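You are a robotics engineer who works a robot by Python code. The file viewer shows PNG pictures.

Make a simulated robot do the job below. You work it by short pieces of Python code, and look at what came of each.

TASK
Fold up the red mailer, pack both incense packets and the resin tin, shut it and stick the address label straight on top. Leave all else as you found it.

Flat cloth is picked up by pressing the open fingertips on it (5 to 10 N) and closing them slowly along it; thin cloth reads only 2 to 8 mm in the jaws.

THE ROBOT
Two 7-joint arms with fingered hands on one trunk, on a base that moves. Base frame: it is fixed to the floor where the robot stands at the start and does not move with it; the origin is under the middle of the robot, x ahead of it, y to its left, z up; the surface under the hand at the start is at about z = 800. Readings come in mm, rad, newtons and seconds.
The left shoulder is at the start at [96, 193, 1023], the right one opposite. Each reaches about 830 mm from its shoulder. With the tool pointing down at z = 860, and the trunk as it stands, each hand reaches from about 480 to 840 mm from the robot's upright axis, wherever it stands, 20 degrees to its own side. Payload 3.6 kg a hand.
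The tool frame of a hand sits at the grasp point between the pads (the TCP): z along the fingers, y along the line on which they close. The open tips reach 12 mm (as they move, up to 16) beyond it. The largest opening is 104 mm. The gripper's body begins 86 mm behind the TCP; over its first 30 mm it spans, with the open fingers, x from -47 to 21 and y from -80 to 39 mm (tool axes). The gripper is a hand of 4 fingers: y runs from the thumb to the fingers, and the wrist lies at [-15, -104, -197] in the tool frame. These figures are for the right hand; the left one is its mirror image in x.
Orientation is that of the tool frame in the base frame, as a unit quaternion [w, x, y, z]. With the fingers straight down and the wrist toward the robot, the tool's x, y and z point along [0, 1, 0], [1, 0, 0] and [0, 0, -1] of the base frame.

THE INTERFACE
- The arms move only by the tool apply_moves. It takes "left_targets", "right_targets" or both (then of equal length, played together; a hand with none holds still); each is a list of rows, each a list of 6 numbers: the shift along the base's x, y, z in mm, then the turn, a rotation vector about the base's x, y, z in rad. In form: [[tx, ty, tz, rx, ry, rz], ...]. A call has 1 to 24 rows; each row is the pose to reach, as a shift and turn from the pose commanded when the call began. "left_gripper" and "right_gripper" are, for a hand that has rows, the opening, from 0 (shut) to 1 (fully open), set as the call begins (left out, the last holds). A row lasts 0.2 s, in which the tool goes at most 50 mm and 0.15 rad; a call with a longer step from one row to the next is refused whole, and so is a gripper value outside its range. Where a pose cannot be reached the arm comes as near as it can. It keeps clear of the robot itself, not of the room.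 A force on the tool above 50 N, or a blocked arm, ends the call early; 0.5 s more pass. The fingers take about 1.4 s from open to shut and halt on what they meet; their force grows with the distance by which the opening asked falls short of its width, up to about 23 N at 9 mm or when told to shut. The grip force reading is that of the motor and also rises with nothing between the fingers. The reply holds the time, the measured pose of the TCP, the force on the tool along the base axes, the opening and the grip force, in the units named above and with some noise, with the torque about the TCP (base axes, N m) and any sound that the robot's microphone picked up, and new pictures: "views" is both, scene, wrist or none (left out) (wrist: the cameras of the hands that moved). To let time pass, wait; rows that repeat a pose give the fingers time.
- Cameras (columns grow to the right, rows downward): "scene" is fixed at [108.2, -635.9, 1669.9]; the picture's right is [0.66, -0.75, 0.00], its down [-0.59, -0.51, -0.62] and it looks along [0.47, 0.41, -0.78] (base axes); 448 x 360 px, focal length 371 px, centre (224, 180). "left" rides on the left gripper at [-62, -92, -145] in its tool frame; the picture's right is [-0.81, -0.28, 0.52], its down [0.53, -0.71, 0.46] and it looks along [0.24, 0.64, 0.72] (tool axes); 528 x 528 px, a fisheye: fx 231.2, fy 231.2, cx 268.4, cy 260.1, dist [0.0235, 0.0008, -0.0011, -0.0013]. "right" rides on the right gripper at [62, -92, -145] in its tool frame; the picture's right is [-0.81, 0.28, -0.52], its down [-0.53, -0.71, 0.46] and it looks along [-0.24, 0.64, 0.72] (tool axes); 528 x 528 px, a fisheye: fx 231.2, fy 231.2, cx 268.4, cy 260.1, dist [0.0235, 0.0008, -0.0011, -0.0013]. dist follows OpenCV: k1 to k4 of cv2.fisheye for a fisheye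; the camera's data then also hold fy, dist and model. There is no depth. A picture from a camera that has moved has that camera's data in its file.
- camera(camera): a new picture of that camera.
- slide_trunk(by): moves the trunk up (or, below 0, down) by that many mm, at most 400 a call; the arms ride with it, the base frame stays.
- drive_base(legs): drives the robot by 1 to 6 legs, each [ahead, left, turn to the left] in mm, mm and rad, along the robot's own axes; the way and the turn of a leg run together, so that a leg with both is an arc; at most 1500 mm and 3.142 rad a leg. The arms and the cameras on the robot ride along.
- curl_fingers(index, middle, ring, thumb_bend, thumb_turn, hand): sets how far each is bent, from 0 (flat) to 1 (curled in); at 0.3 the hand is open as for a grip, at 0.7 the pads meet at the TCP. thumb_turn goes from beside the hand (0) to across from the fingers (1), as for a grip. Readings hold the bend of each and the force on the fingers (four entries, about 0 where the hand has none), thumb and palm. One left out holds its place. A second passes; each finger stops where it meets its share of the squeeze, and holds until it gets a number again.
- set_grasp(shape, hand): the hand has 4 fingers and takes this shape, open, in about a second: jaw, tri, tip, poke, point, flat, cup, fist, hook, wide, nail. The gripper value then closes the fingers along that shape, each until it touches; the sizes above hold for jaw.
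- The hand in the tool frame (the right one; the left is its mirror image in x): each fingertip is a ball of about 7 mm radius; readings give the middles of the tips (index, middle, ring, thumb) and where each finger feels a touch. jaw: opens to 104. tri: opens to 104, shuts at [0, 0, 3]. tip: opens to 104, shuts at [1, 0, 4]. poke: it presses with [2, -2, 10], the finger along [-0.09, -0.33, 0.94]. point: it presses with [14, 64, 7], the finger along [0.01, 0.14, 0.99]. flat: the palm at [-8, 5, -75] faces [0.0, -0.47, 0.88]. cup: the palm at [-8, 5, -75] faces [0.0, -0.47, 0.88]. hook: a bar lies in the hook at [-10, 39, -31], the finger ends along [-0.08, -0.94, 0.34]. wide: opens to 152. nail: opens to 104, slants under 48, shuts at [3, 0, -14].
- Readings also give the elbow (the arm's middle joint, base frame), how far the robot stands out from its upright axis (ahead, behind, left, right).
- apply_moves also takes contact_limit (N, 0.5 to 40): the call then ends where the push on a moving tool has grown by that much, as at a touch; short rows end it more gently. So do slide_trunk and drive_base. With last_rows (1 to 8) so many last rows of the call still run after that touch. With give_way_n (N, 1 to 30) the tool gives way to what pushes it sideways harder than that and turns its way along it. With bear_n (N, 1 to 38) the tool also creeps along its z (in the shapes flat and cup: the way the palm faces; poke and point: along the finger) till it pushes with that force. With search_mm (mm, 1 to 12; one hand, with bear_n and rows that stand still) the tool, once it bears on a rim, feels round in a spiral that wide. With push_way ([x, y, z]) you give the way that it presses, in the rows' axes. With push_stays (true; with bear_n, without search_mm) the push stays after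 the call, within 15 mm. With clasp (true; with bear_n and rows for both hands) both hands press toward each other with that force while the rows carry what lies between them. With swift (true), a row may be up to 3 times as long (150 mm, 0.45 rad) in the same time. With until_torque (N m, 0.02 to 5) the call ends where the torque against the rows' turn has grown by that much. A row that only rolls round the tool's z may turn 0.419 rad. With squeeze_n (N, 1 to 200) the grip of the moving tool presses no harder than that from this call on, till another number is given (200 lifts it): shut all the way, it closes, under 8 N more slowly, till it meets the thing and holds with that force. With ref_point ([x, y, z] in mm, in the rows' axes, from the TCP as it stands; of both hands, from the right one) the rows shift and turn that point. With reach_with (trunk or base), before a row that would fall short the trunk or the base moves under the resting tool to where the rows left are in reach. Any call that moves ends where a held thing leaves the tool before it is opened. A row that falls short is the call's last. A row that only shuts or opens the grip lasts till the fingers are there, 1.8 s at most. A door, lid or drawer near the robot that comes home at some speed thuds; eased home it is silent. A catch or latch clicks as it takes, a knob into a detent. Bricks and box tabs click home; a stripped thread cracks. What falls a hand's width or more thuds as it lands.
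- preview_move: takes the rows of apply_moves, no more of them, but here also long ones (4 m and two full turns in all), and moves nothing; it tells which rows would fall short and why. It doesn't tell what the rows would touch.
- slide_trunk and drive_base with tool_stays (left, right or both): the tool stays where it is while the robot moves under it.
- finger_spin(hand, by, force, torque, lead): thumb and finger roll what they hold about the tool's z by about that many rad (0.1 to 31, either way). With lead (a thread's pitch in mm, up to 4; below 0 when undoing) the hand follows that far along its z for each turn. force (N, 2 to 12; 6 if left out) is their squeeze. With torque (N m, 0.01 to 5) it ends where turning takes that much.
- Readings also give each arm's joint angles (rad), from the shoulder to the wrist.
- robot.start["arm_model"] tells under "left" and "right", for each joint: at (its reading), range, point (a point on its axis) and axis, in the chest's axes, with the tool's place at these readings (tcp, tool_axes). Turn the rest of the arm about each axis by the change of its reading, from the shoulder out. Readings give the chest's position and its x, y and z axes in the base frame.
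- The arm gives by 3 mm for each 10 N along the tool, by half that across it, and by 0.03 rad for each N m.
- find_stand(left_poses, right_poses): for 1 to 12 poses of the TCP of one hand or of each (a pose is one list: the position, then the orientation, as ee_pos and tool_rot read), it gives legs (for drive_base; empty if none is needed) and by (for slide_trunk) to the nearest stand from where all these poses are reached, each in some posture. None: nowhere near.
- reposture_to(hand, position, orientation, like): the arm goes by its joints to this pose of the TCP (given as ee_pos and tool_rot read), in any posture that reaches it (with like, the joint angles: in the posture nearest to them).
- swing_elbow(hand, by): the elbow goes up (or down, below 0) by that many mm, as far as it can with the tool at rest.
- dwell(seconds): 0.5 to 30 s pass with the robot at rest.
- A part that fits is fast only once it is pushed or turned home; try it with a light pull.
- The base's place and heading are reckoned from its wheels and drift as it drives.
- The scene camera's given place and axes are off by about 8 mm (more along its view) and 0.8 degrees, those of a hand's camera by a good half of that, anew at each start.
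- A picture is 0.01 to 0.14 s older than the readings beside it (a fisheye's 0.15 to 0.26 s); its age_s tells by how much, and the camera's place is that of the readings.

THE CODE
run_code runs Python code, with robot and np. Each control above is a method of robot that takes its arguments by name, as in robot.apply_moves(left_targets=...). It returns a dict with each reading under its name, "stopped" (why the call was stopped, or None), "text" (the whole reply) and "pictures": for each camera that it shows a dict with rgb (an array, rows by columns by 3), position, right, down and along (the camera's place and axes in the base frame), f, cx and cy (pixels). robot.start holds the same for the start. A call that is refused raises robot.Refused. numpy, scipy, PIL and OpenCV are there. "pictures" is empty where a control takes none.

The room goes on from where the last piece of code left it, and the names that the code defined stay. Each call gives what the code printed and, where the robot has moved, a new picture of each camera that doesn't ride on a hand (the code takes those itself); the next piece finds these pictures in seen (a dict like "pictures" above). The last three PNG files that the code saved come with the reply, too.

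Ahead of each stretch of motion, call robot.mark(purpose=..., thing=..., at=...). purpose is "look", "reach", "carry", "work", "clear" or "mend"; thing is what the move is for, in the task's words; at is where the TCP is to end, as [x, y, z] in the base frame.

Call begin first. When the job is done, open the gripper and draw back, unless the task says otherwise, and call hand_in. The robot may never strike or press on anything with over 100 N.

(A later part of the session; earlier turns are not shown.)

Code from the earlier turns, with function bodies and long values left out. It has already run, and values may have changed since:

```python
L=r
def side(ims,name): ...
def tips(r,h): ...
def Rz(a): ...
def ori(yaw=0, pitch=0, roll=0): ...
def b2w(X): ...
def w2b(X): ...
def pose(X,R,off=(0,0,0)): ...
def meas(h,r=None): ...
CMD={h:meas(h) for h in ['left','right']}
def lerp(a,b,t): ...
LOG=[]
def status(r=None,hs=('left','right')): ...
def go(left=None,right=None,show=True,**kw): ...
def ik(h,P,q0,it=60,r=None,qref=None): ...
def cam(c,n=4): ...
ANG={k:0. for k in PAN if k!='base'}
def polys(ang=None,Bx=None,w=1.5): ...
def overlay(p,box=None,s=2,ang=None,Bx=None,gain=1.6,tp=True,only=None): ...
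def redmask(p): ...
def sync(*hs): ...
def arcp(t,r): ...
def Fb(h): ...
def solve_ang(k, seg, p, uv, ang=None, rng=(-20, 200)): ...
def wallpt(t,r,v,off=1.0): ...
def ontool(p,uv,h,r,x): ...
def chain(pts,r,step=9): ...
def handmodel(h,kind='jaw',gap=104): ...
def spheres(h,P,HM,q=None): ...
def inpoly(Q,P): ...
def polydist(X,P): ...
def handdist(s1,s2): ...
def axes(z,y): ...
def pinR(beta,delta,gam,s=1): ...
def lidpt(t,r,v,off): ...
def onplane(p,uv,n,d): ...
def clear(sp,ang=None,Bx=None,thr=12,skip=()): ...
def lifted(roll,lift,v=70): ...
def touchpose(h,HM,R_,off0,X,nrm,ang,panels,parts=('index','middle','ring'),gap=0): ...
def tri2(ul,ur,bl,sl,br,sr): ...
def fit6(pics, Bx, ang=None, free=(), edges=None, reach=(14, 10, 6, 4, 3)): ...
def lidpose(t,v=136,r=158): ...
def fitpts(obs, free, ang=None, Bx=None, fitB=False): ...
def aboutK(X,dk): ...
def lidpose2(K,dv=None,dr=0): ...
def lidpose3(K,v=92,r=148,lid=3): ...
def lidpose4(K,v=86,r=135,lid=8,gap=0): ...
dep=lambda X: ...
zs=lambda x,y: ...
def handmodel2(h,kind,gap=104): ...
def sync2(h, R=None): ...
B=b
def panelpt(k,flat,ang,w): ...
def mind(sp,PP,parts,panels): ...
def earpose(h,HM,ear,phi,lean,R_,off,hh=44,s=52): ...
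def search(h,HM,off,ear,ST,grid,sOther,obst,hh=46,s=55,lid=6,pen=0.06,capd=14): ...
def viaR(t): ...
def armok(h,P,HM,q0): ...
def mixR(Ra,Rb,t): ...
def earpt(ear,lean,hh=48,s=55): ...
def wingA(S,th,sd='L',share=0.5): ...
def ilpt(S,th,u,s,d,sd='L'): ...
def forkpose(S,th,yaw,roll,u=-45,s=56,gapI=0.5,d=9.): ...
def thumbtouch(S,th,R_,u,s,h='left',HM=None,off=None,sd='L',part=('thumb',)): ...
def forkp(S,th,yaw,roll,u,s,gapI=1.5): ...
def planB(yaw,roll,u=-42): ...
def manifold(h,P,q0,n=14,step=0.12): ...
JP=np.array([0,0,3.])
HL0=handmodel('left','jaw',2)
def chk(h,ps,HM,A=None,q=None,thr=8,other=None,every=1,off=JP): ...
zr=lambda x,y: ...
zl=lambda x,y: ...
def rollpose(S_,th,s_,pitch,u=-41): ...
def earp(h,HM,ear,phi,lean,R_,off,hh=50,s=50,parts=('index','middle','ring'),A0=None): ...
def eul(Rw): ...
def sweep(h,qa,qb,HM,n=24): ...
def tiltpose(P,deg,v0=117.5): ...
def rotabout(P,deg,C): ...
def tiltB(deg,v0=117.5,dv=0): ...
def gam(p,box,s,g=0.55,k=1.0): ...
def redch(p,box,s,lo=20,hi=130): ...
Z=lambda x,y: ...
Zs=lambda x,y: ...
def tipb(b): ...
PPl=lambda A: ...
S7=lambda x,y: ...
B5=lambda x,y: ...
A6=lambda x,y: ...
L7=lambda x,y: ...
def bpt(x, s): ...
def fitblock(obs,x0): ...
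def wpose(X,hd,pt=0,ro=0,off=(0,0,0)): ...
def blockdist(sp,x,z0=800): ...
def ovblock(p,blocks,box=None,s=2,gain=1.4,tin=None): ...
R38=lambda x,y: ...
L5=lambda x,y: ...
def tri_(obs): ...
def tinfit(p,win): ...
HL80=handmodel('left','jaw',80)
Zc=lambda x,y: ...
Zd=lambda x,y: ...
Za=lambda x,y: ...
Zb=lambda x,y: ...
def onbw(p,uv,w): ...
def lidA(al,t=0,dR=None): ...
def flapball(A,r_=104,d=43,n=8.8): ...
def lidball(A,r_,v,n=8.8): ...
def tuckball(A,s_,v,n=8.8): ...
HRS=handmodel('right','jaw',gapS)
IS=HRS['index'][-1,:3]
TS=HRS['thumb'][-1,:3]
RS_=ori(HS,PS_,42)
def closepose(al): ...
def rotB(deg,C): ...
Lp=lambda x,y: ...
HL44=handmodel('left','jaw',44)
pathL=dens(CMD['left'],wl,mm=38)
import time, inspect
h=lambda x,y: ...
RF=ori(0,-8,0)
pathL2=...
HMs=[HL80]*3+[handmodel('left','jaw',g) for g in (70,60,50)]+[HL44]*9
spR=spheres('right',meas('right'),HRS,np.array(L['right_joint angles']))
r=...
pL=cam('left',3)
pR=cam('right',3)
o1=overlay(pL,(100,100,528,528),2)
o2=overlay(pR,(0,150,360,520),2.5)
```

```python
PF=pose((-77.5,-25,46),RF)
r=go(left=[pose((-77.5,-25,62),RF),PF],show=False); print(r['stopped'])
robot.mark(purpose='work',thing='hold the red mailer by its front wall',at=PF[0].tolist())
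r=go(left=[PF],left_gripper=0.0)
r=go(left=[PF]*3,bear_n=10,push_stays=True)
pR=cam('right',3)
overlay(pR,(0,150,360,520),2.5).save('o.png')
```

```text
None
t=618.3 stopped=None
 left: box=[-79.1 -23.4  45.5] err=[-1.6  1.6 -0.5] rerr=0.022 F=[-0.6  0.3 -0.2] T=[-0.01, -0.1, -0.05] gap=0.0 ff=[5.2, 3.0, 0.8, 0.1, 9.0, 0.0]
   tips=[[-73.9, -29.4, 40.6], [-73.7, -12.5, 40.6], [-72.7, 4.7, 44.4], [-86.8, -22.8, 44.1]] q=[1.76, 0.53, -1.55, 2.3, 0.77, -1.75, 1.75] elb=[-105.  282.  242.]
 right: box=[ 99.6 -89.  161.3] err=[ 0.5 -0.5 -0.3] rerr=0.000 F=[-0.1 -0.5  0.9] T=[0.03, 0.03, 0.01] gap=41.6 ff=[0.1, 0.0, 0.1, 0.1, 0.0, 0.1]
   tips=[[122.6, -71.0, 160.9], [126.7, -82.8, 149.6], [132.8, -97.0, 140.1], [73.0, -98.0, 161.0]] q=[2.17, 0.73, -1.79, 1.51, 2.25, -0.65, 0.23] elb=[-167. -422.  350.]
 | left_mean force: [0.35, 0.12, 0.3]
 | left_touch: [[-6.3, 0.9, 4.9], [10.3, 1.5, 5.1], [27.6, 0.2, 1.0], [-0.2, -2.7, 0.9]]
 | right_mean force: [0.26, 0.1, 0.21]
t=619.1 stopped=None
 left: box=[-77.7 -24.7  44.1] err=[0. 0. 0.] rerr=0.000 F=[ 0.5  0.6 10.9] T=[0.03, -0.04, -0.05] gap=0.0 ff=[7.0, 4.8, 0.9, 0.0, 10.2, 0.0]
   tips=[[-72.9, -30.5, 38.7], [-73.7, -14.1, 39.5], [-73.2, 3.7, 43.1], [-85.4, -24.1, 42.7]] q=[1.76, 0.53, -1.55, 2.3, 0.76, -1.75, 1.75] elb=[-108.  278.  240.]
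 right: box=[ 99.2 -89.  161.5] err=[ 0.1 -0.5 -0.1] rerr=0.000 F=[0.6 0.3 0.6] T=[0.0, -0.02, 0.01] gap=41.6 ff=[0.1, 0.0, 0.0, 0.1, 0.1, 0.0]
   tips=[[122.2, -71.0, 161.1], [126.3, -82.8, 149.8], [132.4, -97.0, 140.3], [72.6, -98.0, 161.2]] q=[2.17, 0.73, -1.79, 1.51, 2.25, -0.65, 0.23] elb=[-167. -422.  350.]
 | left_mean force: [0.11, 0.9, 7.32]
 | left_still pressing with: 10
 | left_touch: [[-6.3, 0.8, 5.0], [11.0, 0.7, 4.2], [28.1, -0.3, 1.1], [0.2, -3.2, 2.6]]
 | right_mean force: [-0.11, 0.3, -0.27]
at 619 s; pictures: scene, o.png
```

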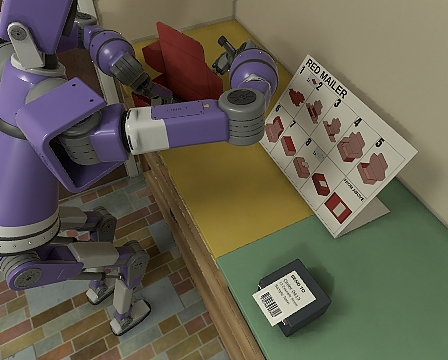

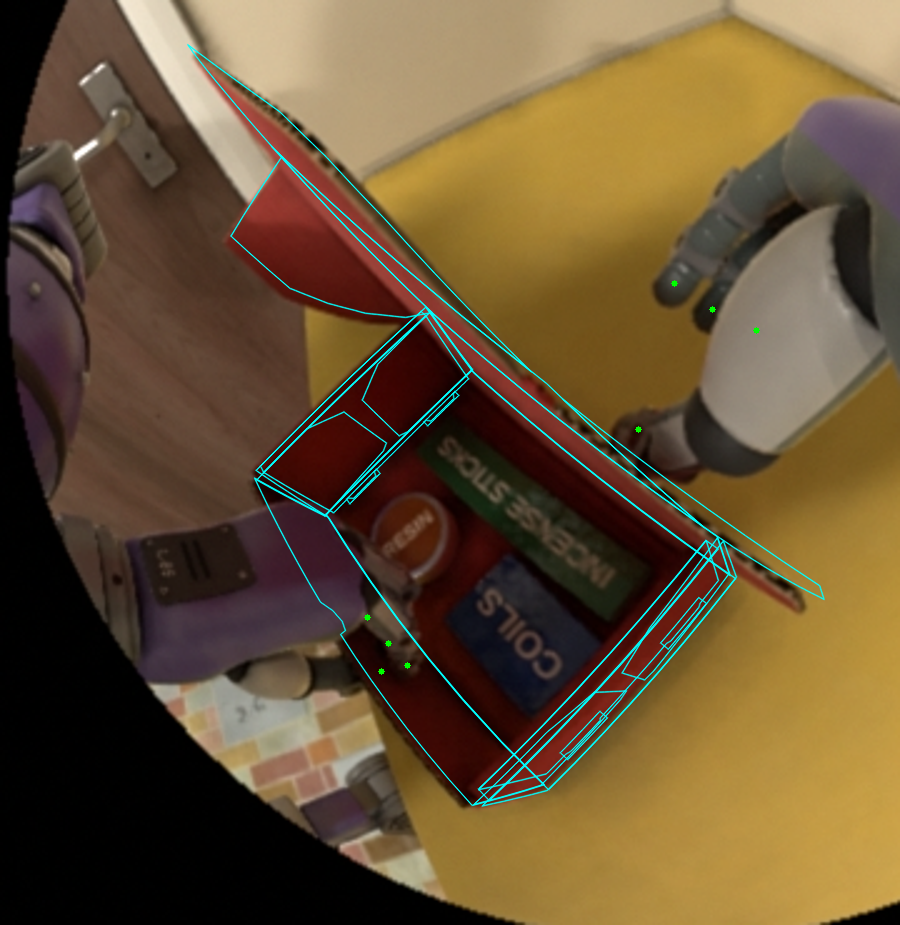

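```python
B[0]-=2.3
print(len(LOG), type(LOG[-1]))
for r in LOG[-16:]:
    try:
        s='t=%.1f %s'%(r['time'],r['stopped'])
    except Exception as e:
        print(list(r.keys())[:12]); break
    for h_ in ['left','right']:
        P=meas(h_,r); T=np.array([w2b(P[0]+P[1]@np.array(t)) for t in r[h_+'_fingertips']]).round(0)
        fk_=[k for k in r if k.startswith(h_) and 'force' in k]
        s+='\n   %s idx%s th%s %s'%(h_,T[0],T[3],{k[len(h_)+1:]:r[k] for k in fk_})
    print(s)
```

```text
169 <class 'dict'>
t=591.6 None
   left idx[-14. 194. 127.] th[-60. 199. 129.] {'contact_force': [0.0, -0.5, -0.1], 'gripper_force': 0.1, 'finger forces': [0.1, 0.0, 0.0, 0.0, 0.0, 0.0]}
   right idx[-186. -277.   10.] th[-187. -375.   11.] {'contact_force': [0.6, 0.3, -1.1], 'gripper_force': 0.1, 'finger forces': [0.0, 0.0, 0.0, 0.1, 0.0, 0.1]}
t=593.1 None
   left idx[-14. 194. 127.] th[-60. 199. 128.] {'contact_force': [0.2, -0.2, 0.8], 'mean force': [0.23, -0.2, -0.01], 'gripper_force': 0.2, 'finger forces': [0.0, 0.0, 0.0, 0.1, 0.0, 0.0]}
   right idx[-187. -293.   10.] th[-185. -358.   11.] {'contact_force': [0.0, 0.5, 0.0], 'mean force': [-0.21, -0.04, -0.08], 'gripper_force': 10.8, 'finger forces': [6.1, 4.2, 0.0, 0.1, 10.2, 0.1]}
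t=596.3 None
   left idx[-14. 193. 127.] th[-60. 198. 128.] {'contact_force': [0.5, 0.0, 0.4], 'mean force': [-0.04, -0.19, 0.5], 'gripper_force': 0.1, 'finger forces': [0.0, 0.1, 0.0, 0.0, 0.0, 0.1]}
   right idx[-28.  76. 100.] th[ -9.  15. 101.] {'contact_force': [0.1, -0.5, -0.3], 'mean force': [0.17, 0.72, -0.52], 'gripper_force': 10.8, 'finger forces': [5.6, 4.5, 0.1, 0.1, 10.1, 0.1]}
t=597.9 None
   left idx[-14. 194. 127.] th[-60. 199. 128.] {'contact_force': [0.5, 0.1, 0.6], 'gripper_force': 0.1, 'finger forces': [0.0, 0.1, 0.0, 0.0, 0.0, 0.0]}
   right idx[-33.  74.  13.] th[-9. 15. 14.] {'contact_force': [-0.2, -0.3, -0.4], 'gripper_force': 11.6, 'finger forces': [5.4, 4.4, 0.0, 0.0, 10.1, 0.0]}
t=598.9 None
   left idx[-15. 194. 127.] th[-60. 199. 128.] {'contact_force': [-0.5, -0.9, 1.0], 'mean force': [0.01, 0.41, 0.07], 'gripper_force': 0.0, 'finger forces': [0.0, 0.0, 0.1, 0.0, 0.1, 0.1]}
   right idx[-34.  75.  11.] th[-10.  16.  12.] {'contact_force': [1.1, -1.4, 10.4], 'mean force': [-0.29, -0.96, 10.66], 'gripper_force': 10.5, 'finger forces': [8.2, 6.6, 0.0, 0.0, 10.7, 0.0]}
t=600.9 None
   left idx[ 55. 134.  84.] th[-38. 120.  84.] {'contact_force': [-1.4, 3.3, 0.0], 'gripper_force': 0.0, 'finger forces': [2.6, 0.1, 0.0, 0.0, 0.0, 0.0]}
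   right idx[-34.  75.  11.] th[-10.  16.  12.] {'contact_force': [0.2, -0.8, 12.0], 'gripper_force': 10.8, 'finger forces': [8.7, 6.6, 0.0, 0.0, 10.9, 0.0]}
t=602.0 None
   left idx[ 62. 133.  83.] th[-32. 122.  83.] {'contact_force': [-2.5, 2.4, 0.4], 'gripper_force': 0.0, 'finger forces': [2.8, 0.0, 0.1, 0.0, 0.0, 0.0]}
   right idx[-33.  75.  10.] th[-10.  16.  12.] {'contact_force': [0.8, -0.6, 10.5], 'gripper_force': 10.7, 'finger forces': [9.4, 7.5, 0.1, 0.1, 11.2, 0.0]}
t=603.9 None
   left idx[ 64. 133.  82.] th[-32. 122.  83.] {'contact_force': [-2.7, 2.0, 16.1], 'mean force': [-2.67, 3.96, 17.85], 'gripper_force': 5.4, 'finger forces': [11.5, 0.0, 0.0, 0.0, 6.6, 0.0]}
   right idx[-33.  75.  10.] th[-10.  16.  11.] {'contact_force': [2.1, -0.5, 13.2], 'mean force': [2.17, -0.7, 11.95], 'gripper_force': 10.9, 'finger forces': [10.5, 7.6, 0.0, 0.0, 12.5, 0.0]}
t=606.4 None
   left idx[ 63. 132.  82.] th[-33. 120.  82.] {'contact_force': [-1.5, 3.3, 17.4], 'gripper_force': 0.1, 'finger forces': [10.6, 0.0, 0.1, 0.0, 9.6, 0.0]}
   right idx[-36.  78.  94.] th[-13.   4.  96.] {'contact_force': [-0.4, 0.6, -0.2], 'gripper_force': 0.0, 'finger forces': [0.0, 0.1, 0.1, 0.0, 0.0, 0.0]}
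t=609.7 None
   left idx[ 63. 133.  82.] th[-32. 119.  83.] {'contact_force': [-1.8, 3.9, 18.5], 'gripper_force': 0.1, 'finger forces': [12.2, 0.1, 0.0, 0.0, 8.0, 0.1]}
   right idx[185. -91. 161.] th[ 136. -118.  160.] {'contact_force': [0.5, -0.4, -0.2], 'gripper_force': 0.1, 'finger forces': [0.1, 0.0, 0.1, 0.0, 0.0, 0.1]}
t=611.5 stopped in row 7 (left hand): the held thing left the tool; the commanded pose is now the measured one
   left idx[ 64. 133.  76.] th[-32. 118.  80.] {'contact_force': [1.1, 2.1, 13.8], 'gripper_force': 0.0, 'finger forces': [0.0, 0.0, 0.1, 0.0, 14.0, 0.0]}
   right idx[124. -71. 161.] th[ 74. -97. 162.] {'contact_force': [0.7, -0.4, 1.6], 'gripper_force': 0.0, 'finger forces': [0.1, 0.0, 0.0, 0.0, 0.7, 0.0]}
t=612.6 None
   left idx[ 62. 162.  93.] th[-32. 150.  94.] {'contact_force': [-0.8, -1.0, -0.7], 'gripper_force': 0.0, 'finger forces': [0.0, 0.0, 0.0, 0.0, 0.0, 0.0]}
   right idx[125. -71. 161.] th[ 75. -98. 161.] {'contact_force': [0.0, -0.3, -0.2], 'gripper_force': 0.0, 'finger forces': [0.0, 0.0, 0.1, 0.0, 0.3, 0.0]}
t=615.1 None
   left idx[-49. -31.  76.] th[-107.  -25.   87.] {'contact_force': [-0.1, -0.8, 0.6], 'gripper_force': 0.1, 'finger forces': [0.0, 0.1, 0.0, 0.1, 0.0, 0.0]}
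   right idx[125. -71. 161.] th[ 75. -98. 161.] {'contact_force': [0.0, -0.5, 0.0], 'gripper_force': 0.2, 'finger forces': [0.0, 0.0, 0.0, 0.0, 0.4, 0.0]}
t=616.0 None
   left idx[-48. -29.  37.] th[-106.  -23.   47.] {'contact_force': [-0.7, -0.3, -1.1], 'gripper_force': 0.0, 'finger forces': [0.1, 0.1, 0.1, 0.1, 0.1, 0.1]}
   right idx[125. -71. 161.] th[ 75. -98. 161.] {'contact_force': [-0.6, -0.2, -0.1], 'gripper_force': 0.1, 'finger forces': [0.0, 0.0, 0.1, 0.0, 0.3, 0.0]}
t=618.3 None
   left idx[-72. -29.  41.] th[-85. -23.  44.] {'contact_force': [-0.6, 0.3, -0.2], 'mean force': [0.35, 0.12, 0.3], 'gripper_force': 10.0, 'finger forces': [5.2, 3.0, 0.8, 0.1, 9.0, 0.0]}
   right idx[125. -71. 161.] th[ 75. -98. 161.] {'contact_force': [-0.1, -0.5, 0.9], 'mean force': [0.26, 0.1, 0.21], 'gripper_force': 0.1, 'finger forces': [0.1, 0.0, 0.1, 0.1, 0.0, 0.1]}
t=619.1 None
   left idx[-71. -30.  39.] th[-83. -24.  43.] {'contact_force': [0.5, 0.6, 10.9], 'mean force': [0.11, 0.9, 7.32], 'gripper_force': 10.1, 'finger forces': [7.0, 4.8, 0.9, 0.0, 10.2, 0.0]}
   right idx[125. -71. 161.] th[ 75. -98. 161.] {'contact_force': [0.6, 0.3, 0.6], 'mean force': [-0.11, 0.3, -0.27], 'gripper_force': 0.1, 'finger forces': [0.1, 0.0, 0.0, 0.1, 0.1, 0.0]}
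at 619 s; pictures: none, as the robot has not moved
```

```python
pL=cam('left',3)
a,b=fitpts([(pR,'dR',(263,-167),np.array([802/2.5,607/2.5+150])),(pR,'dL',(263,167),np.array([226/2.5,239/2.5+150])),(pR,'F',(-145.5,113),np.array([251/2.5,481/2.5+150])),(pR,'F',(-145.5,-113),np.array([467/2.5,807/2.5+150]))],['lid','dL'],fitB=True)
o1=overlay(pL,(100,0,528,528),1.8); o2=overlay(pR,(0,150,360,520),2.5)
side([o1,o2],'o.png')
spL=spheres('left',meas('left'),HL0,np.array(L['left_joint angles']))
for o in [(12,-4,42),(8,2,45),(5,5,48),(15,5,50),(0,0,45)]:
    R_=ori(*o); print(o)
    ps=[];As=[]
    for th,r_,d in [(0,40,40),(45,45,40),(90,62,40),(120,70,40)]:
        A=lidA(7,0,th); As.append(A); X=w2b(flapball(A,r_,d)) if np.linalg.norm(flapball(A,r_,d))>500 else flapball(A,r_,d); ps.append(pose(X,R_,TS))
    chk('right',ps,HRS,As,other=spL,off=TS,thr=8)
```

```text
{'lid': 11.0, 'dL': 48.9} [736.046 146.671 800.     -0.001] [ 0.   0.  -0.2 -0.1 -0.3 -0.5  0.2  0.2]
(12, -4, 42)
  0 [  80. -146.  114.] e 0 [ 2.1  0.8 -1.9  1.6  2.2 -0.5  0.3]  thumb-dR:-1 143
  1 [  48. -141.  115.] e 0 [ 2.2  0.9 -1.9  1.7  2.1 -0.4  0.4]  thumb-dR:-1 118
  2 [  28. -115.  130.] e 0 [ 2.3  0.9 -2.1  1.8  2.  -0.4  0.6]  index-lid:3 index-dR:7 middle-lid:4 middle-dR:4 thumb-dR:-1 85
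  3 [ 28. -94. 138.] e 0 [ 2.4  0.8 -2.1  1.9  1.9 -0.3  0.7]  index-lid:3 middle-lid:5 thumb-dR:-1 71
(8, 2, 45)
  0 [  80. -146.  114.] e 0 [ 2.2  0.9 -2.   1.7  2.1 -0.3  0.5]  thumb-dR:-3 thenar-dR:7 143
  1 [  48. -141.  115.] e 0 [ 2.3  0.9 -2.2  1.8  1.9 -0.1  0.7]  thumb-dR:-1 118
  2 [  28. -115.  130.] e 0 [ 2.6  0.7 -2.6  2.   2.   0.1  0.8]  index-lid:5 index-dR:6 thumb-dR:-1 85
  3 [ 28. -94. 138.] e 0 [ 2.7  0.7 -2.6  2.   2.3  0.1  0.6]  index-lid:6 middle-lid:6 thumb-dR:-1 71
(5, 5, 48)
  0 [  80. -146.  114.] e 0 [ 2.3  0.9 -2.2  1.8  2.  -0.   0.7]  thumb-dR:-4 thenar-dR:7 143
  1 [  48. -141.  115.] e 0 [ 2.5  0.8 -2.5  1.9  2.   0.2  0.7]  thumb-dR:-1 118
  2 [  28. -115.  130.] e 0 [ 2.6  0.8 -2.6  2.   2.4  0.2  0.4]  index-lid:6 index-dR:6 thumb-dR:-1 85
  3 [ 28. -94. 138.] e 0 [ 2.6  0.7 -2.6  2.   2.6  0.3  0.3]  index-lid:7 middle-lid:7 thumb-dR:-1 71
(15, 5, 50)
  0 [  80. -146.  114.] e 0 [ 1.9  0.9 -1.7  1.6  2.3 -0.4  0.1]  thumb-dR:-2 143
  1 [  48. -141.  115.] e 0 [ 2.   1.  -1.8  1.8  2.2 -0.3  0.2]  thumb-dR:-1 118
  2 [  28. -115.  130.] e 0 [ 2.2  1.  -2.   1.9  2.1 -0.2  0.4]  index-lid:4 index-dR:6 middle-lid:6 middle-dR:6 thumb-dR:-1 85
  3 [ 28. -94. 138.] e 0 [ 2.3  0.9 -2.1  1.9  2.  -0.1  0.6]  index-lid:5 middle-lid:7 thumb-dR:-1 71
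(0, 0, 45)
  0 [  80. -146.  114.] e 0 [ 2.5  0.8 -2.4  1.8  1.9 -0.   0.9]  thumb-dR:-4 thenar-dR:5 143
  1 [  48. -141.  115.] e 0 [ 2.6  0.8 -2.6  1.9  2.4  0.1  0.4]  thumb-dR:-1 118
  2 [  28. -115.  130.] e 0 [ 2.7  0.7 -2.6  2.   2.9  0.2  0. ]  index-lid:6 index-dR:7 thumb-dR:-1 85
  3 [ 28. -94. 138.] e 1 [ 2.7  0.7 -2.6  2.   2.9  0.2  0.1]  index-lid:7 middle-lid:6 middle-dR:7 thumb-dR:-1 71
at 619 s; pictures: o.png
```

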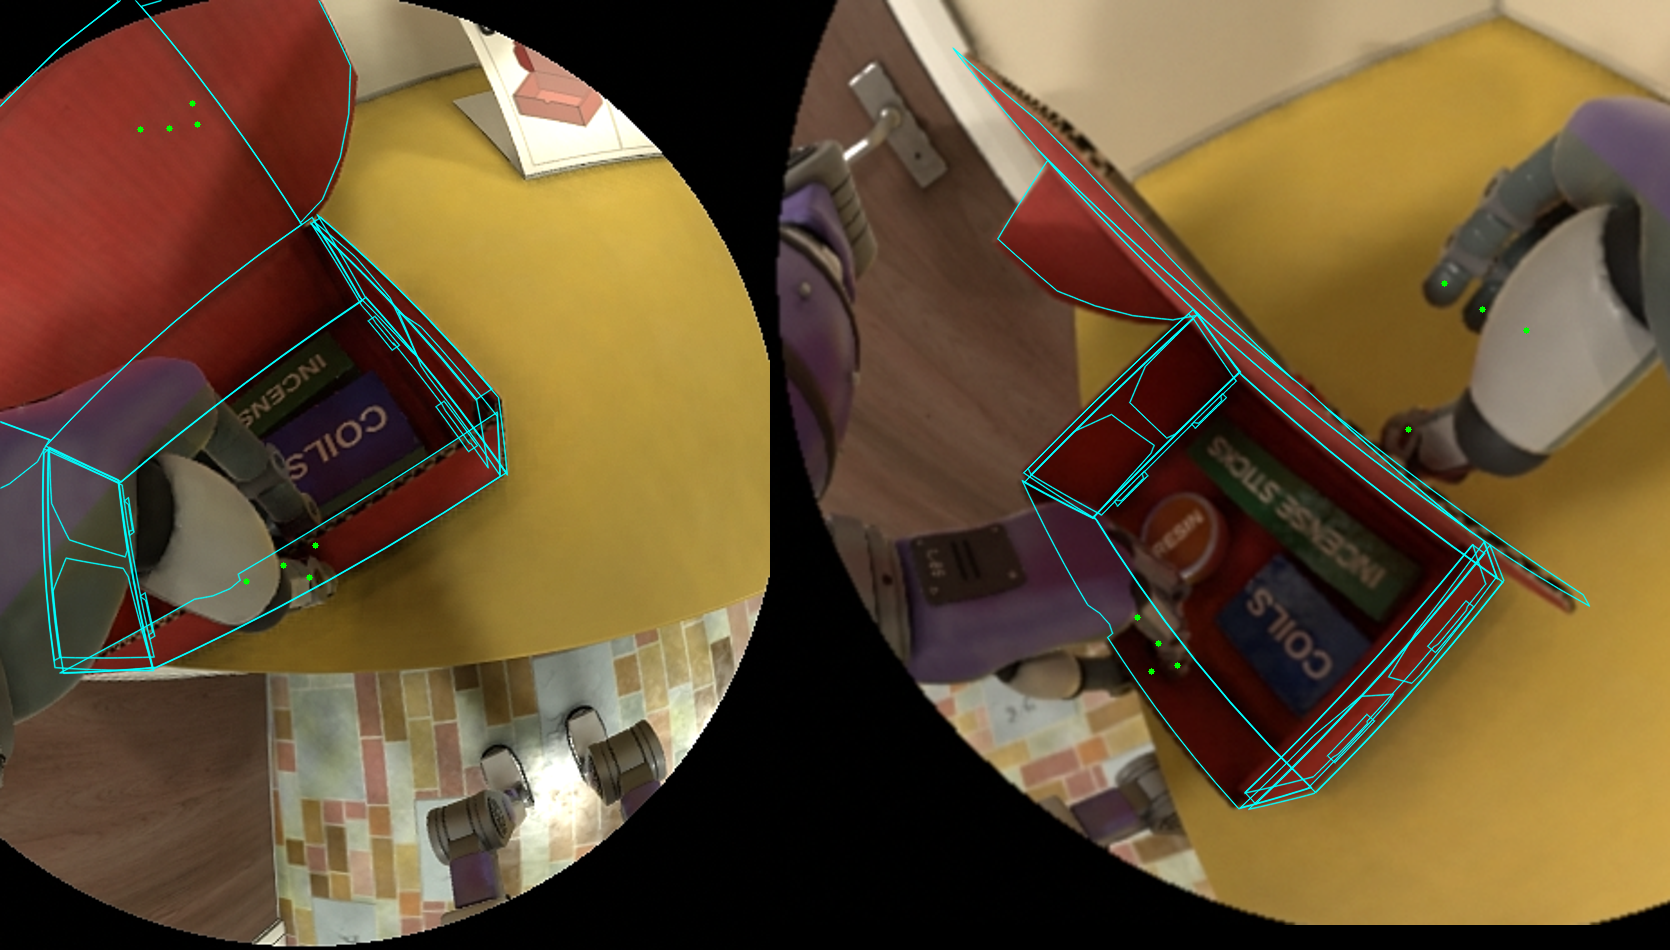

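```python
ANG.update(lid=10.5,dL=50)
RP=ori(12,-4,42)
def fb(al,th,r_,d,n=8.8):
    X=flapball(lidA(al,0,th),r_,d,n)
    return w2b(X) if np.linalg.norm(X)>500 else X
al=9.5
ps=[pose((82,-120,138),ori(17,-4,42),TS),pose(fb(al,0,40,40,14),RP,TS)]
As=[lidA(al,0,0)]*2
for th,r_ in [(0,40),(13,40),(26,41),(39,43),(52,46)]:
    ps.append(pose(fb(al,th,r_,40),RP,TS)); As.append(lidA(al,0,th))
chk('right',ps,HRS,As,other=spL,off=TS,thr=6)
robot.mark(purpose='work',thing='fold the right dust flap of the red mailer',at=ps[-1][0].tolist())
r=go(right=ps)
pR=cam('right',3); pL=cam('left',3)
A=lidA(al,0,52)
side([overlay(pL,(100,0,528,400),2,ang=A),overlay(pR,(0,150,400,528),2.2,ang=A)],'o.png')
```

```text
0 [  82. -120.  138.] e 0 [ 2.1  0.8 -1.8  1.5  2.2 -0.6  0.2]   128
  1 [  83. -146.  115.] e 0 [ 2.1  0.8 -1.9  1.5  2.2 -0.5  0.3]  thumb-dR:5 145
  2 [  78. -146.  114.] e 0 [ 2.1  0.8 -1.9  1.6  2.2 -0.5  0.3]  thumb-dR:-1 141
  3 [  69. -147.  113.] e 0 [ 2.1  0.9 -1.9  1.6  2.2 -0.5  0.3]  thumb-dR:-1 136
  4 [  59. -146.  112.] e 0 [ 2.2  0.9 -1.9  1.7  2.1 -0.5  0.3]  thumb-dR:-1 129
  5 [  51. -143.  113.] e 0 [ 2.2  0.9 -1.9  1.7  2.1 -0.4  0.4]  thumb-dR:-1 121
  6 [  42. -138.  114.] e 0 [ 2.2  0.9 -2.   1.7  2.1 -0.4  0.4]  thumb-dR:-1 112
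t=621.0 stopped=None
 left: box=[-78.4 -24.4  43.5] err=[-3.   0.3 -0.6] rerr=0.003 F=[-2.6  1.4 10.7] T=[0.03, -0.02, -0.03] gap=0.0 ff=[6.2, 3.3, 0.3, 0.0, 11.5, 0.0]
   tips=[[-73.2, -29.5, 38.8], [-73.6, -13.5, 39.8], [-72.5, 2.9, 43.0], [-88.4, -24.9, 41.6]] q=[1.76, 0.52, -1.55, 2.3, 0.76, -1.76, 1.75] elb=[-105.  277.  241.]
 right: box=[  71.3 -134.   116.3] err=[ 0.9 -1.9  1.6] rerr=0.008 F=[ 3.  -2.4  0.8] T=[-0.02, 0.0, 0.04] gap=39.8 ff=[0.0, 0.0, 0.0, 0.0, 3.5, 0.0]
   tips=[[96.9, -120.0, 115.6], [99.1, -132.4, 104.5], [102.8, -147.5, 95.1], [45.9, -139.5, 114.6]] q=[2.22, 0.91, -1.97, 1.74, 2.07, -0.42, 0.42] elb=[-204. -465.  347.]
 | left_still pressing with: 10
 | left_touch: [[-6.1, 0.7, 5.6], [11.0, 0.3, 4.8], -, [-0.1, -4.2, 2.2]]
 | right_touch: [-, -, -, [3.3, -30.1, 11.8]]
at 621 s; pictures: scene, o.png
```

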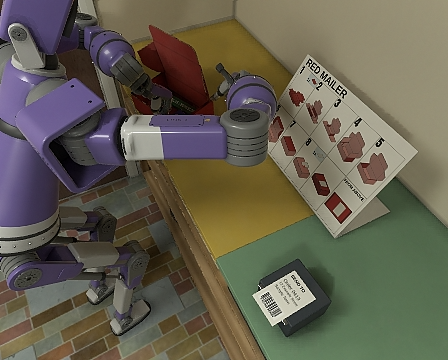

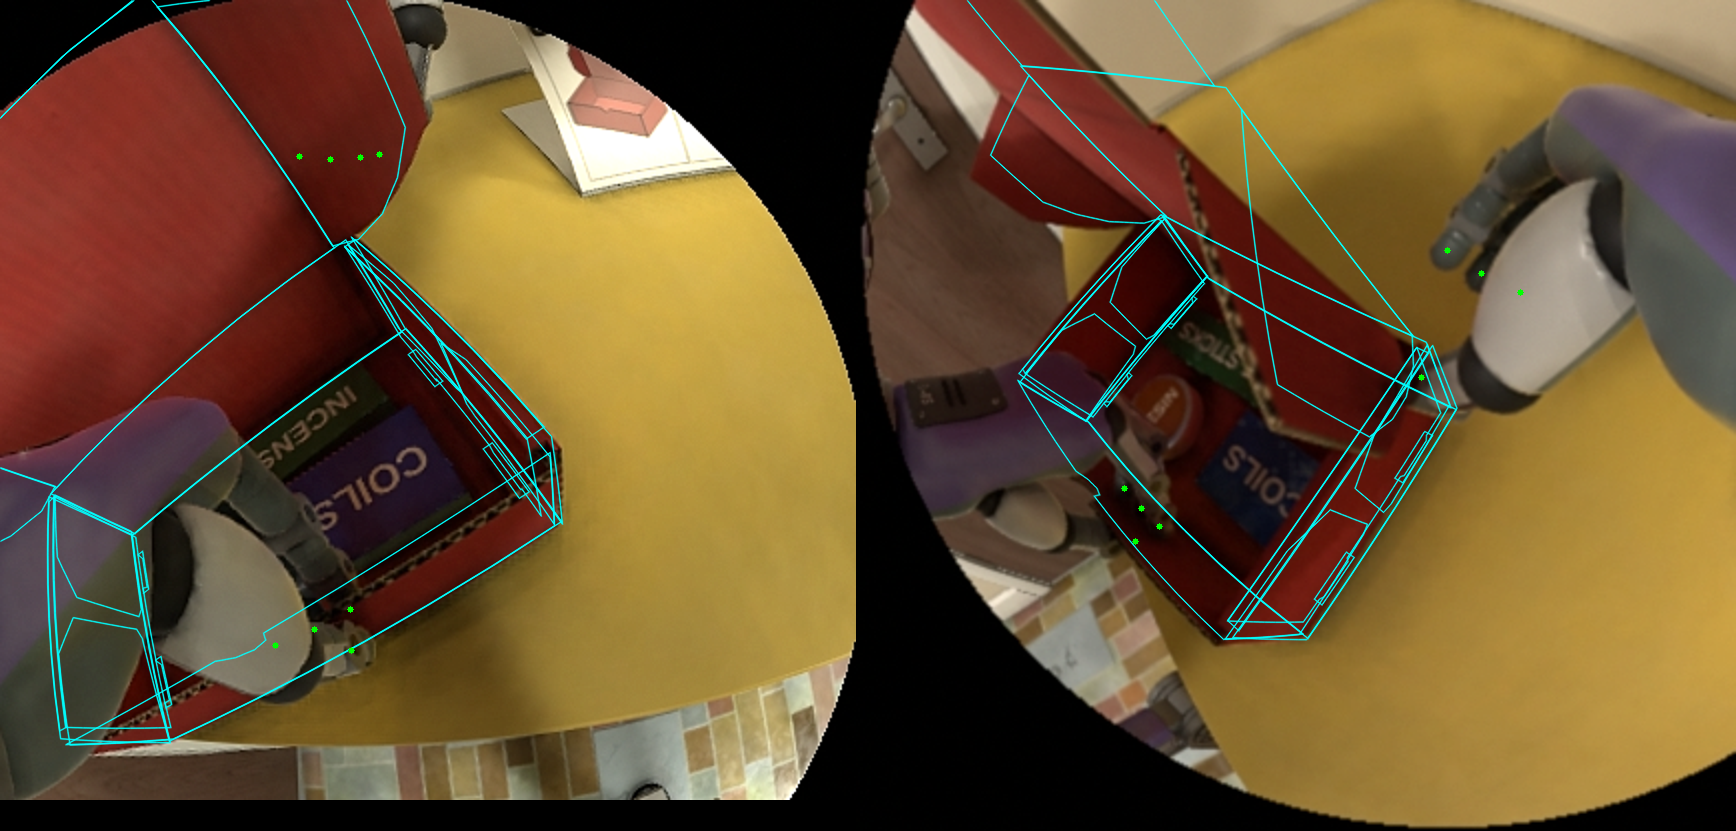

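```python
q_=lambda x,y:np.array([(x-856)/2.2,y/2.2+150])
a,b=fitpts([(pR,'lid',(293.5,-106),q_(1165,128)),(pR,'dR',(286,-106),q_(1180,157)),(pR,'dR',(263,-167),q_(1272,425)),(pR,'dL',(263,167),q_(972,177)),(pR,'F',(-145.5,113),q_(1018,378)),(pR,'F',(-145.5,-113),q_(1218,646))],['lid','dL','dR'],ang=A,fitB=True)
side([overlay(pL,(100,0,528,400),2,ang=a,Bx=b),overlay(pR,(0,150,400,528),2.2,ang=a,Bx=b)],'o.png')
```

```text
{'lid': 15.6, 'dL': 50.5, 'dR': 44.0} [730.568 151.28  800.      0.009] [ 0.9  3.6  3.1 -1.1 -0.  -0.   1.4  0.5 -4.2  2.8 -3.5 -2.8]
at 621 s; pictures: o.png
```

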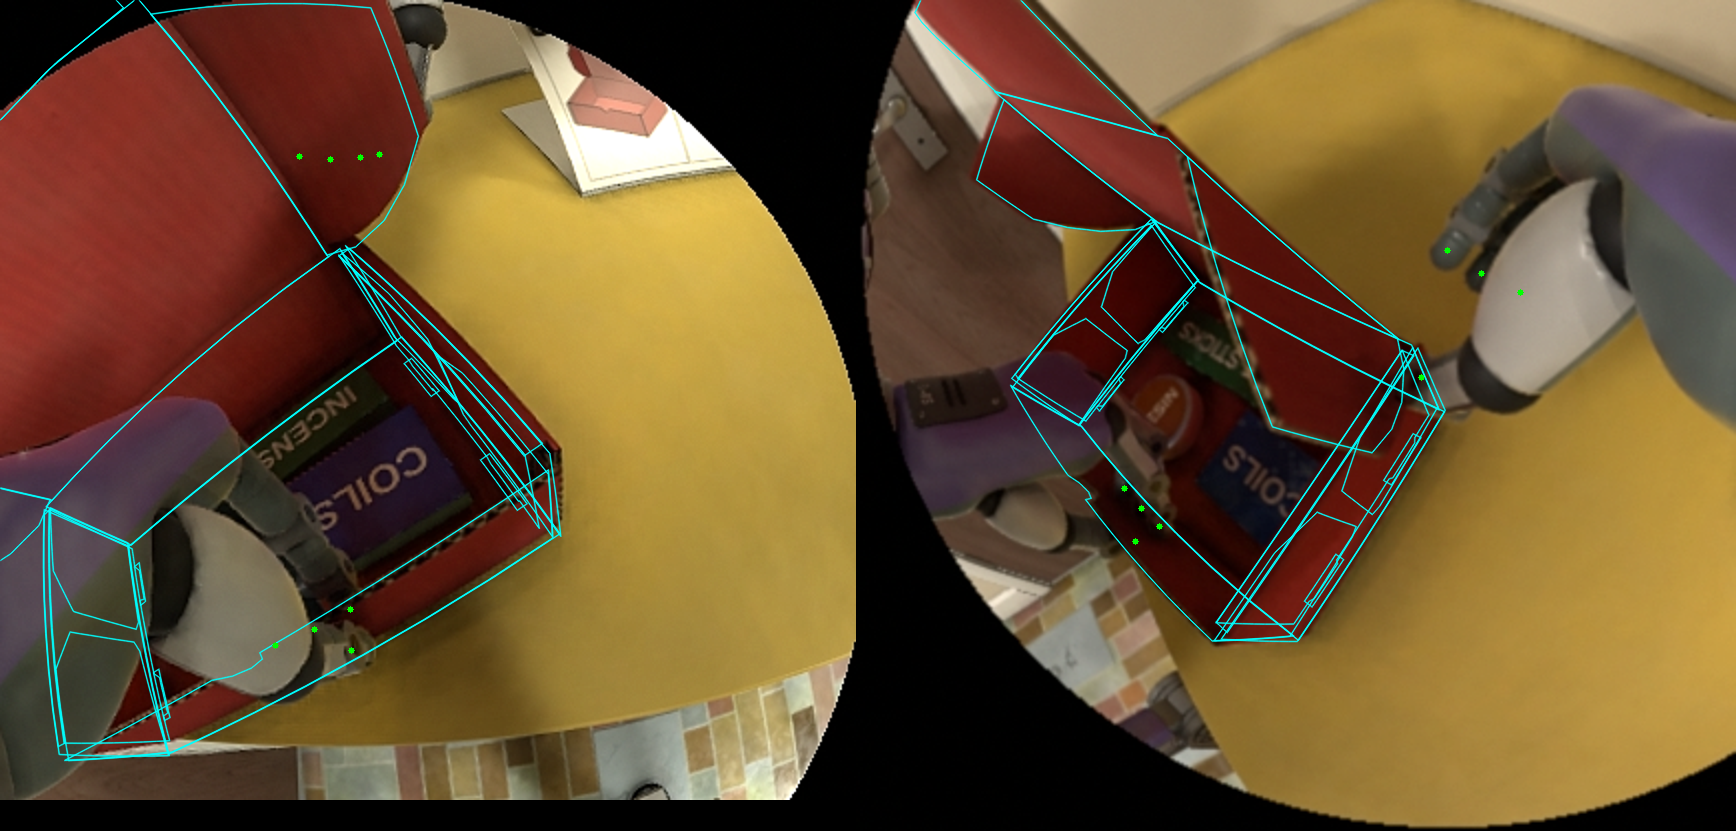

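```python
B[0]-=1
al=11
ps=[];As=[]
for th,r_ in [(65,50),(78,56),(91,62),(105,67),(119,70),(130,70)]:
    ps.append(pose(fb(al,th,r_,40),RP,TS)); As.append(lidA(al,0,th))
chk('right',ps,HRS,As,other=spL,off=TS,thr=8)
r=go(right=ps)
pR=cam('right',3); pL=cam('left',3)
A=lidA(al,0,130)
side([overlay(pL,(100,0,528,400),2,ang=A),overlay(pR,(0,150,400,528),2.2,ang=A)],'o.png')
```

```text
0 [  34. -131.  116.] e 0 [ 2.2  0.9 -2.   1.8  2.  -0.4  0.5]  thumb-dR:-1 101
  1 [  28. -123.  121.] e 0 [ 2.3  0.9 -2.   1.8  2.  -0.4  0.6]  index-lid:5 index-dR:5 thumb-dR:-1 91
  2 [  25. -114.  126.] e 0 [ 2.3  0.9 -2.1  1.9  2.  -0.3  0.6]  index-lid:2 index-dR:7 middle-lid:3 middle-dR:3 thumb-dR:-1 81
  3 [  23. -104.  131.] e 0 [ 2.4  0.9 -2.1  1.9  1.9 -0.3  0.7]  index-lid:1 middle-lid:2 middle-dR:5 ring-lid:5 ring-dR:6 thumb-dR:-1 73
  4 [ 24. -94. 134.] e 0 [ 2.4  0.8 -2.1  1.9  1.9 -0.3  0.7]  index-lid:3 middle-lid:3 ring-lid:6 ring-dR:7 thumb-dR:-1 67
  5 [ 27. -87. 135.] e 0 [ 2.4  0.8 -2.1  1.9  1.9 -0.3  0.8]  index-lid:6 middle-lid:6 thumb-dR:-1 64
t=623.1 stopped=None
 left: box=[-75.6 -24.3  42. ] err=[-1.2  0.4 -2.1] rerr=0.003 F=[2.1 1.8 8.8] T=[0.0, -0.08, -0.01] gap=0.0 ff=[8.0, 3.1, 0.9, 0.0, 9.2, 0.0]
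   tips=[[-71.2, -30.0, 37.3], [-69.9, -13.6, 37.8], [-71.4, 3.5, 41.0], [-84.0, -23.6, 39.9]] q=[1.76, 0.52, -1.55, 2.3, 0.76, -1.75, 1.75] elb=[-104.  277.  241.]
 right: box=[ 54.4 -83.  135. ] err=[-0.3 -1.5 -0.4] rerr=0.002 F=[ 0.  -1.9 -1.4] T=[-0.05, -0.05, 0.08] gap=41.8 ff=[0.0, 0.0, 0.0, 0.0, 2.2, 0.1]
   tips=[[80.0, -68.8, 134.4], [82.2, -81.2, 123.2], [86.0, -96.2, 113.8], [24.3, -88.8, 134.6]] q=[2.4, 0.8, -2.16, 1.87, 1.91, -0.27, 0.75] elb=[-185. -441.  388.]
 | left_still pressing with: 10
 | left_touch: [[-6.1, 1.0, 4.6], [10.9, 1.0, 3.8], [27.5, 0.0, 1.1], [0.0, -2.8, 1.5]]
 | right_touch: [-, -, -, [4.3, -25.2, 5.6]]
at 623 s; pictures: scene, o.png
```

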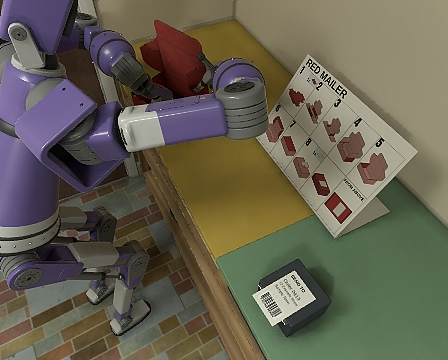

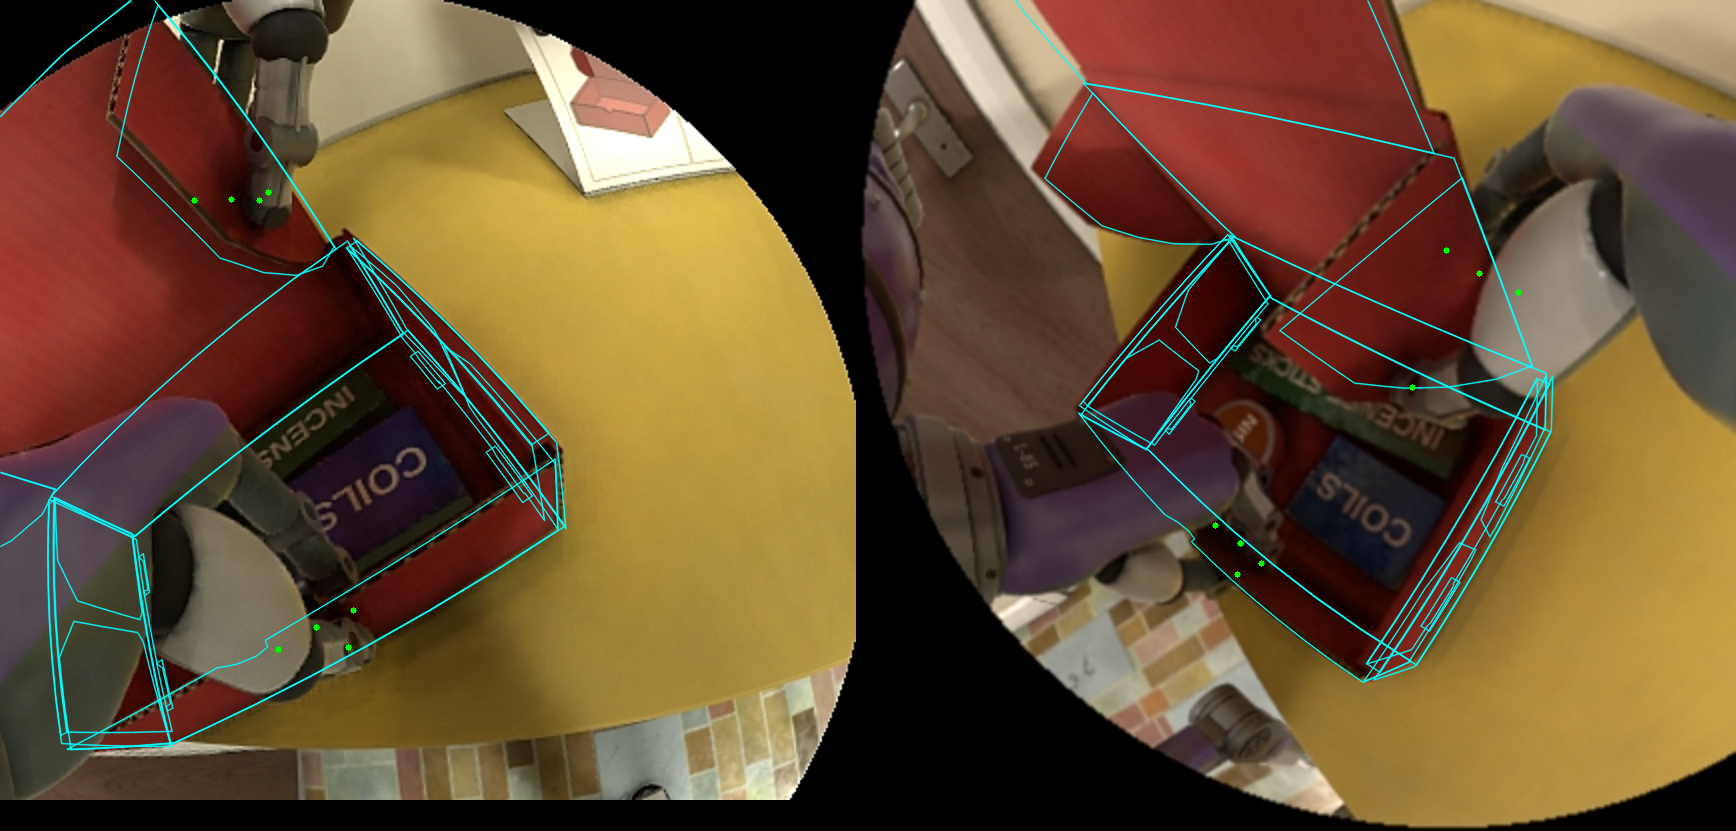

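```python
def lb(al,r_,v,n=8.8):
    X=lidball(lidA(al),r_,v,n)
    return w2b(X) if np.linalg.norm(X)>500 else X
X=lb(9,70,-72,-1.5); print(X)
PP=pose(X,RP,JP)
ps=[lerp(CMD['right'],PP,t) for t in (0.35,0.7,1,1)]
HMs=[handmodel('right','jaw',g) for g in (28,14,4,4)]
chk('right',ps,HMs,[lidA(9,0,t) for t in (148,163,176,176)],other=spL,thr=8)
r=go(right=ps,right_gripper=0.0,squeeze_n=12)
pR=cam('right',3); pL=cam('left',3)
A=lidA(9,0,176)
side([overlay(pL,(100,0,528,400),2,ang=A),overlay(pR,(0,150,400,528),2.2,ang=A)],'o.png')
```

```text
[ 63.3246 -72.     142.0926]
  0 [ 57. -77. 136.] e 0 [ 2.4  0.8 -2.1  1.9  1.9 -0.3  0.7]  index-lid:1 middle-lid:2 ring-lid:5 thumb-dR:3 69
  1 [ 61. -74. 139.] e 0 [ 2.4  0.8 -2.1  1.8  1.9 -0.3  0.7]  index-lid:-2 middle-lid:-1 middle-dR:8 ring-lid:2 ring-dR:7 thumb-dR:0 thenar-lid:5 thenar-dR:5 75
  2 [ 63. -72. 142.] e 0 [ 2.4  0.8 -2.1  1.8  1.9 -0.3  0.7]  index-lid:-3 index-dR:1 middle-lid:-2 middle-dR:1 ring-lid:1 ring-dR:3 thumb-lid:2 thumb-dR:-1 thenar-lid:0 thenar-dR:0 81
  3 [ 63. -72. 142.] e 0 [ 2.4  0.8 -2.1  1.8  1.9 -0.3  0.7]  index-lid:-3 index-dR:1 middle-lid:-2 middle-dR:1 ring-lid:1 ring-dR:3 thumb-lid:2 thumb-dR:-1 thenar-lid:0 thenar-dR:0 81
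t=625.3 stopped=None
 left: box=[-75.5 -24.2  42. ] err=[-1.1  0.5 -2.1] rerr=0.002 F=[0.6 0.8 9.8] T=[-0.04, -0.01, 0.0] gap=0.0 ff=[8.1, 2.1, 0.9, 0.0, 9.9, 0.0]
   tips=[[-71.2, -30.9, 37.2], [-70.0, -13.4, 37.6], [-70.4, 3.2, 41.8], [-83.8, -25.7, 40.7]] q=[1.76, 0.52, -1.55, 2.3, 0.76, -1.75, 1.75] elb=[-104.  277.  241.]
 right: box=[ 62.8 -73.3 143.4] err=[-1.1  0.6 -0.9] rerr=0.004 F=[0.7 2.6 0.3] T=[0.01, -0.01, -0.02] gap=17.1 ff=[3.0, 1.1, 0.1, 0.1, 3.1, 0.0]
   tips=[[71.6, -65.1, 144.5], [73.0, -79.0, 134.1], [74.8, -90.2, 125.1], [46.9, -76.1, 142.6]] q=[2.4, 0.77, -2.13, 1.83, 1.93, -0.3, 0.76] elb=[-176. -435.  392.]
 | left_still pressing with: 10
 | left_touch: [[-7.5, 1.8, 4.8], [9.8, 0.5, 5.4], [26.6, -1.3, 1.1], [-1.2, -2.9, 2.2]]
 | right_touch: [[6.2, 4.4, 3.9], [-10.2, 3.9, 4.2], -, [1.3, -9.8, 1.9]]
at 626 s; pictures: scene, o.png
```

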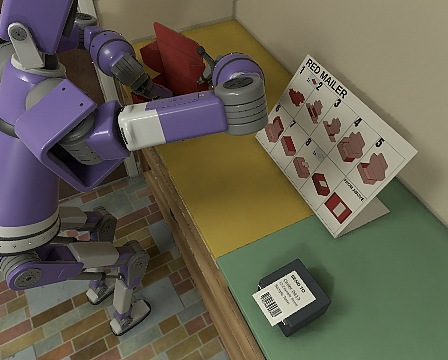

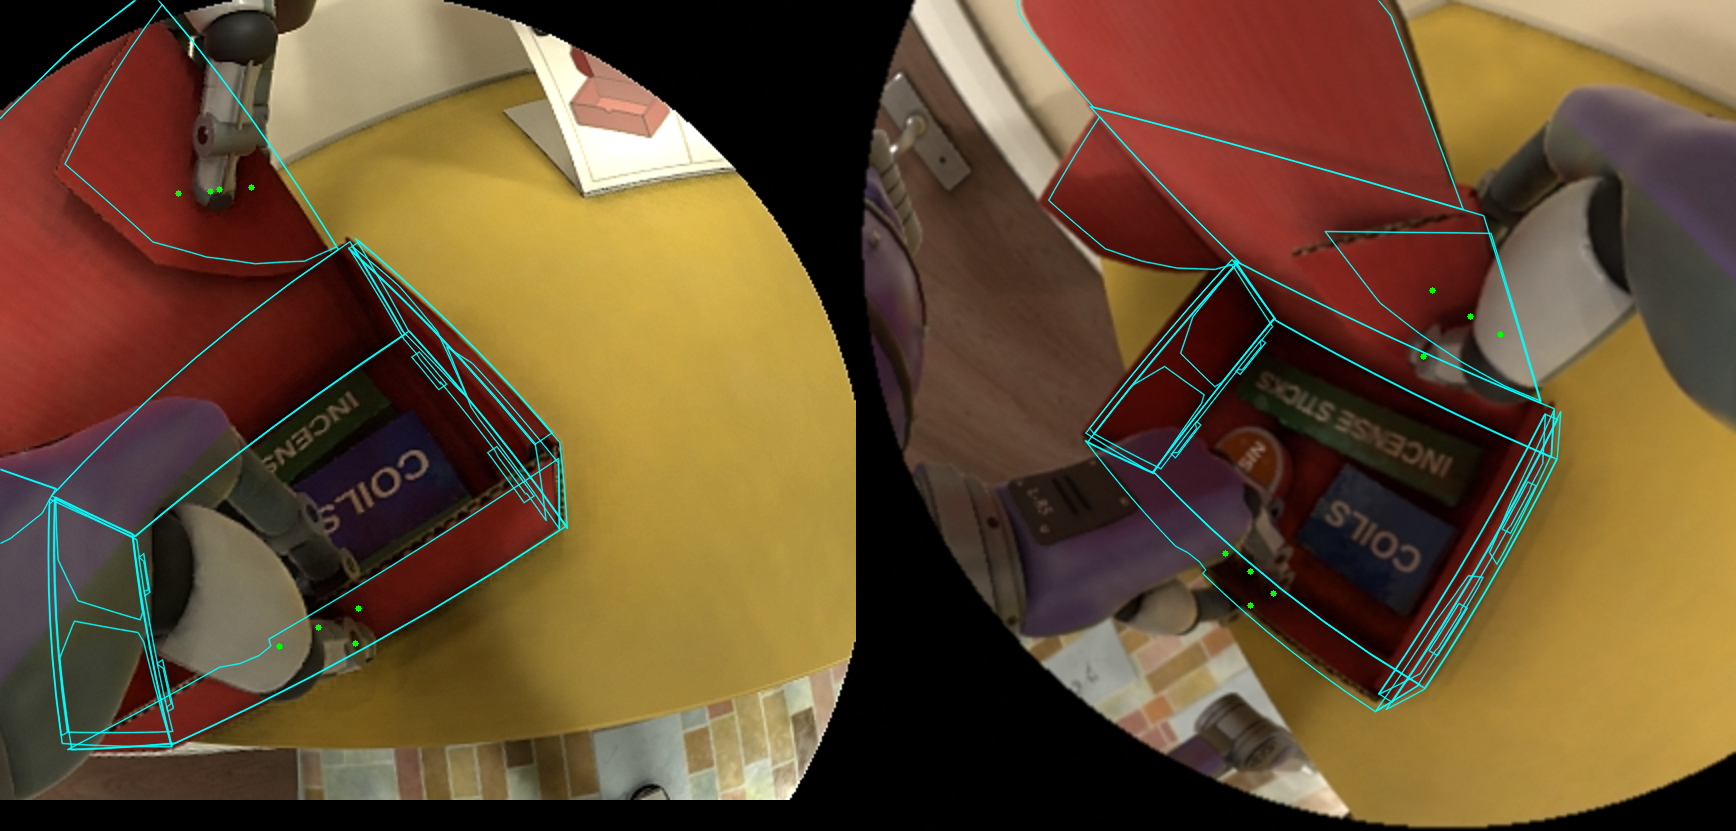

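```python
r=go(right=[PP],right_gripper=0.0,squeeze_n=200)
pR=cam('right',3); pL=cam('left',3)
side([overlay(pL,(100,0,528,400),2,ang=A),overlay(pR,(0,150,400,528),2.2,ang=A)],'o.png')
```

```text
t=626.4 stopped=None
 left: box=[-75.8 -24.8  41.7] err=[-1.4 -0.1 -2.4] rerr=0.005 F=[-0.4  0.1  9.7] T=[0.01, -0.03, -0.07] gap=0.0 ff=[7.7, 2.0, 1.7, 0.1, 10.5, 0.0]
   tips=[[-71.5, -31.5, 36.9], [-70.3, -14.0, 37.3], [-70.2, 1.3, 41.3], [-84.1, -26.3, 40.4]] q=[1.76, 0.52, -1.55, 2.3, 0.76, -1.75, 1.75] elb=[-104.  277.  241.]
 right: box=[ 65.4 -76.7 144.8] err=[ 1.5 -2.8  0.5] rerr=0.005 F=[2.1 0.1 0.9] T=[-0.01, -0.08, -0.07] gap=4.5 ff=[11.5, 7.2, 0.4, 0.1, 17.2, 0.0]
   tips=[[68.4, -69.6, 145.8], [70.0, -81.1, 135.6], [73.9, -96.1, 126.3], [53.4, -78.0, 144.0]] q=[2.4, 0.77, -2.13, 1.83, 1.92, -0.3, 0.76] elb=[-180. -434.  393.]
 | left_mean force: [0.39, 0.19, 8.91]
 | left_still pressing with: 10
 | left_touch: [[-6.3, 1.4, 4.8], [10.7, -0.8, 5.1], [27.8, -0.2, 0.3], [-1.6, -3.0, 2.5]]
 | right_mean force: [1.48, 1.87, 0.03]
 | right_touch: [[6.0, 0.5, 3.7], [-9.6, -0.3, 6.3], [-26.8, -1.7, 0.7], [0.2, -8.3, 1.3]]
at 626 s; pictures: scene, o.png
```

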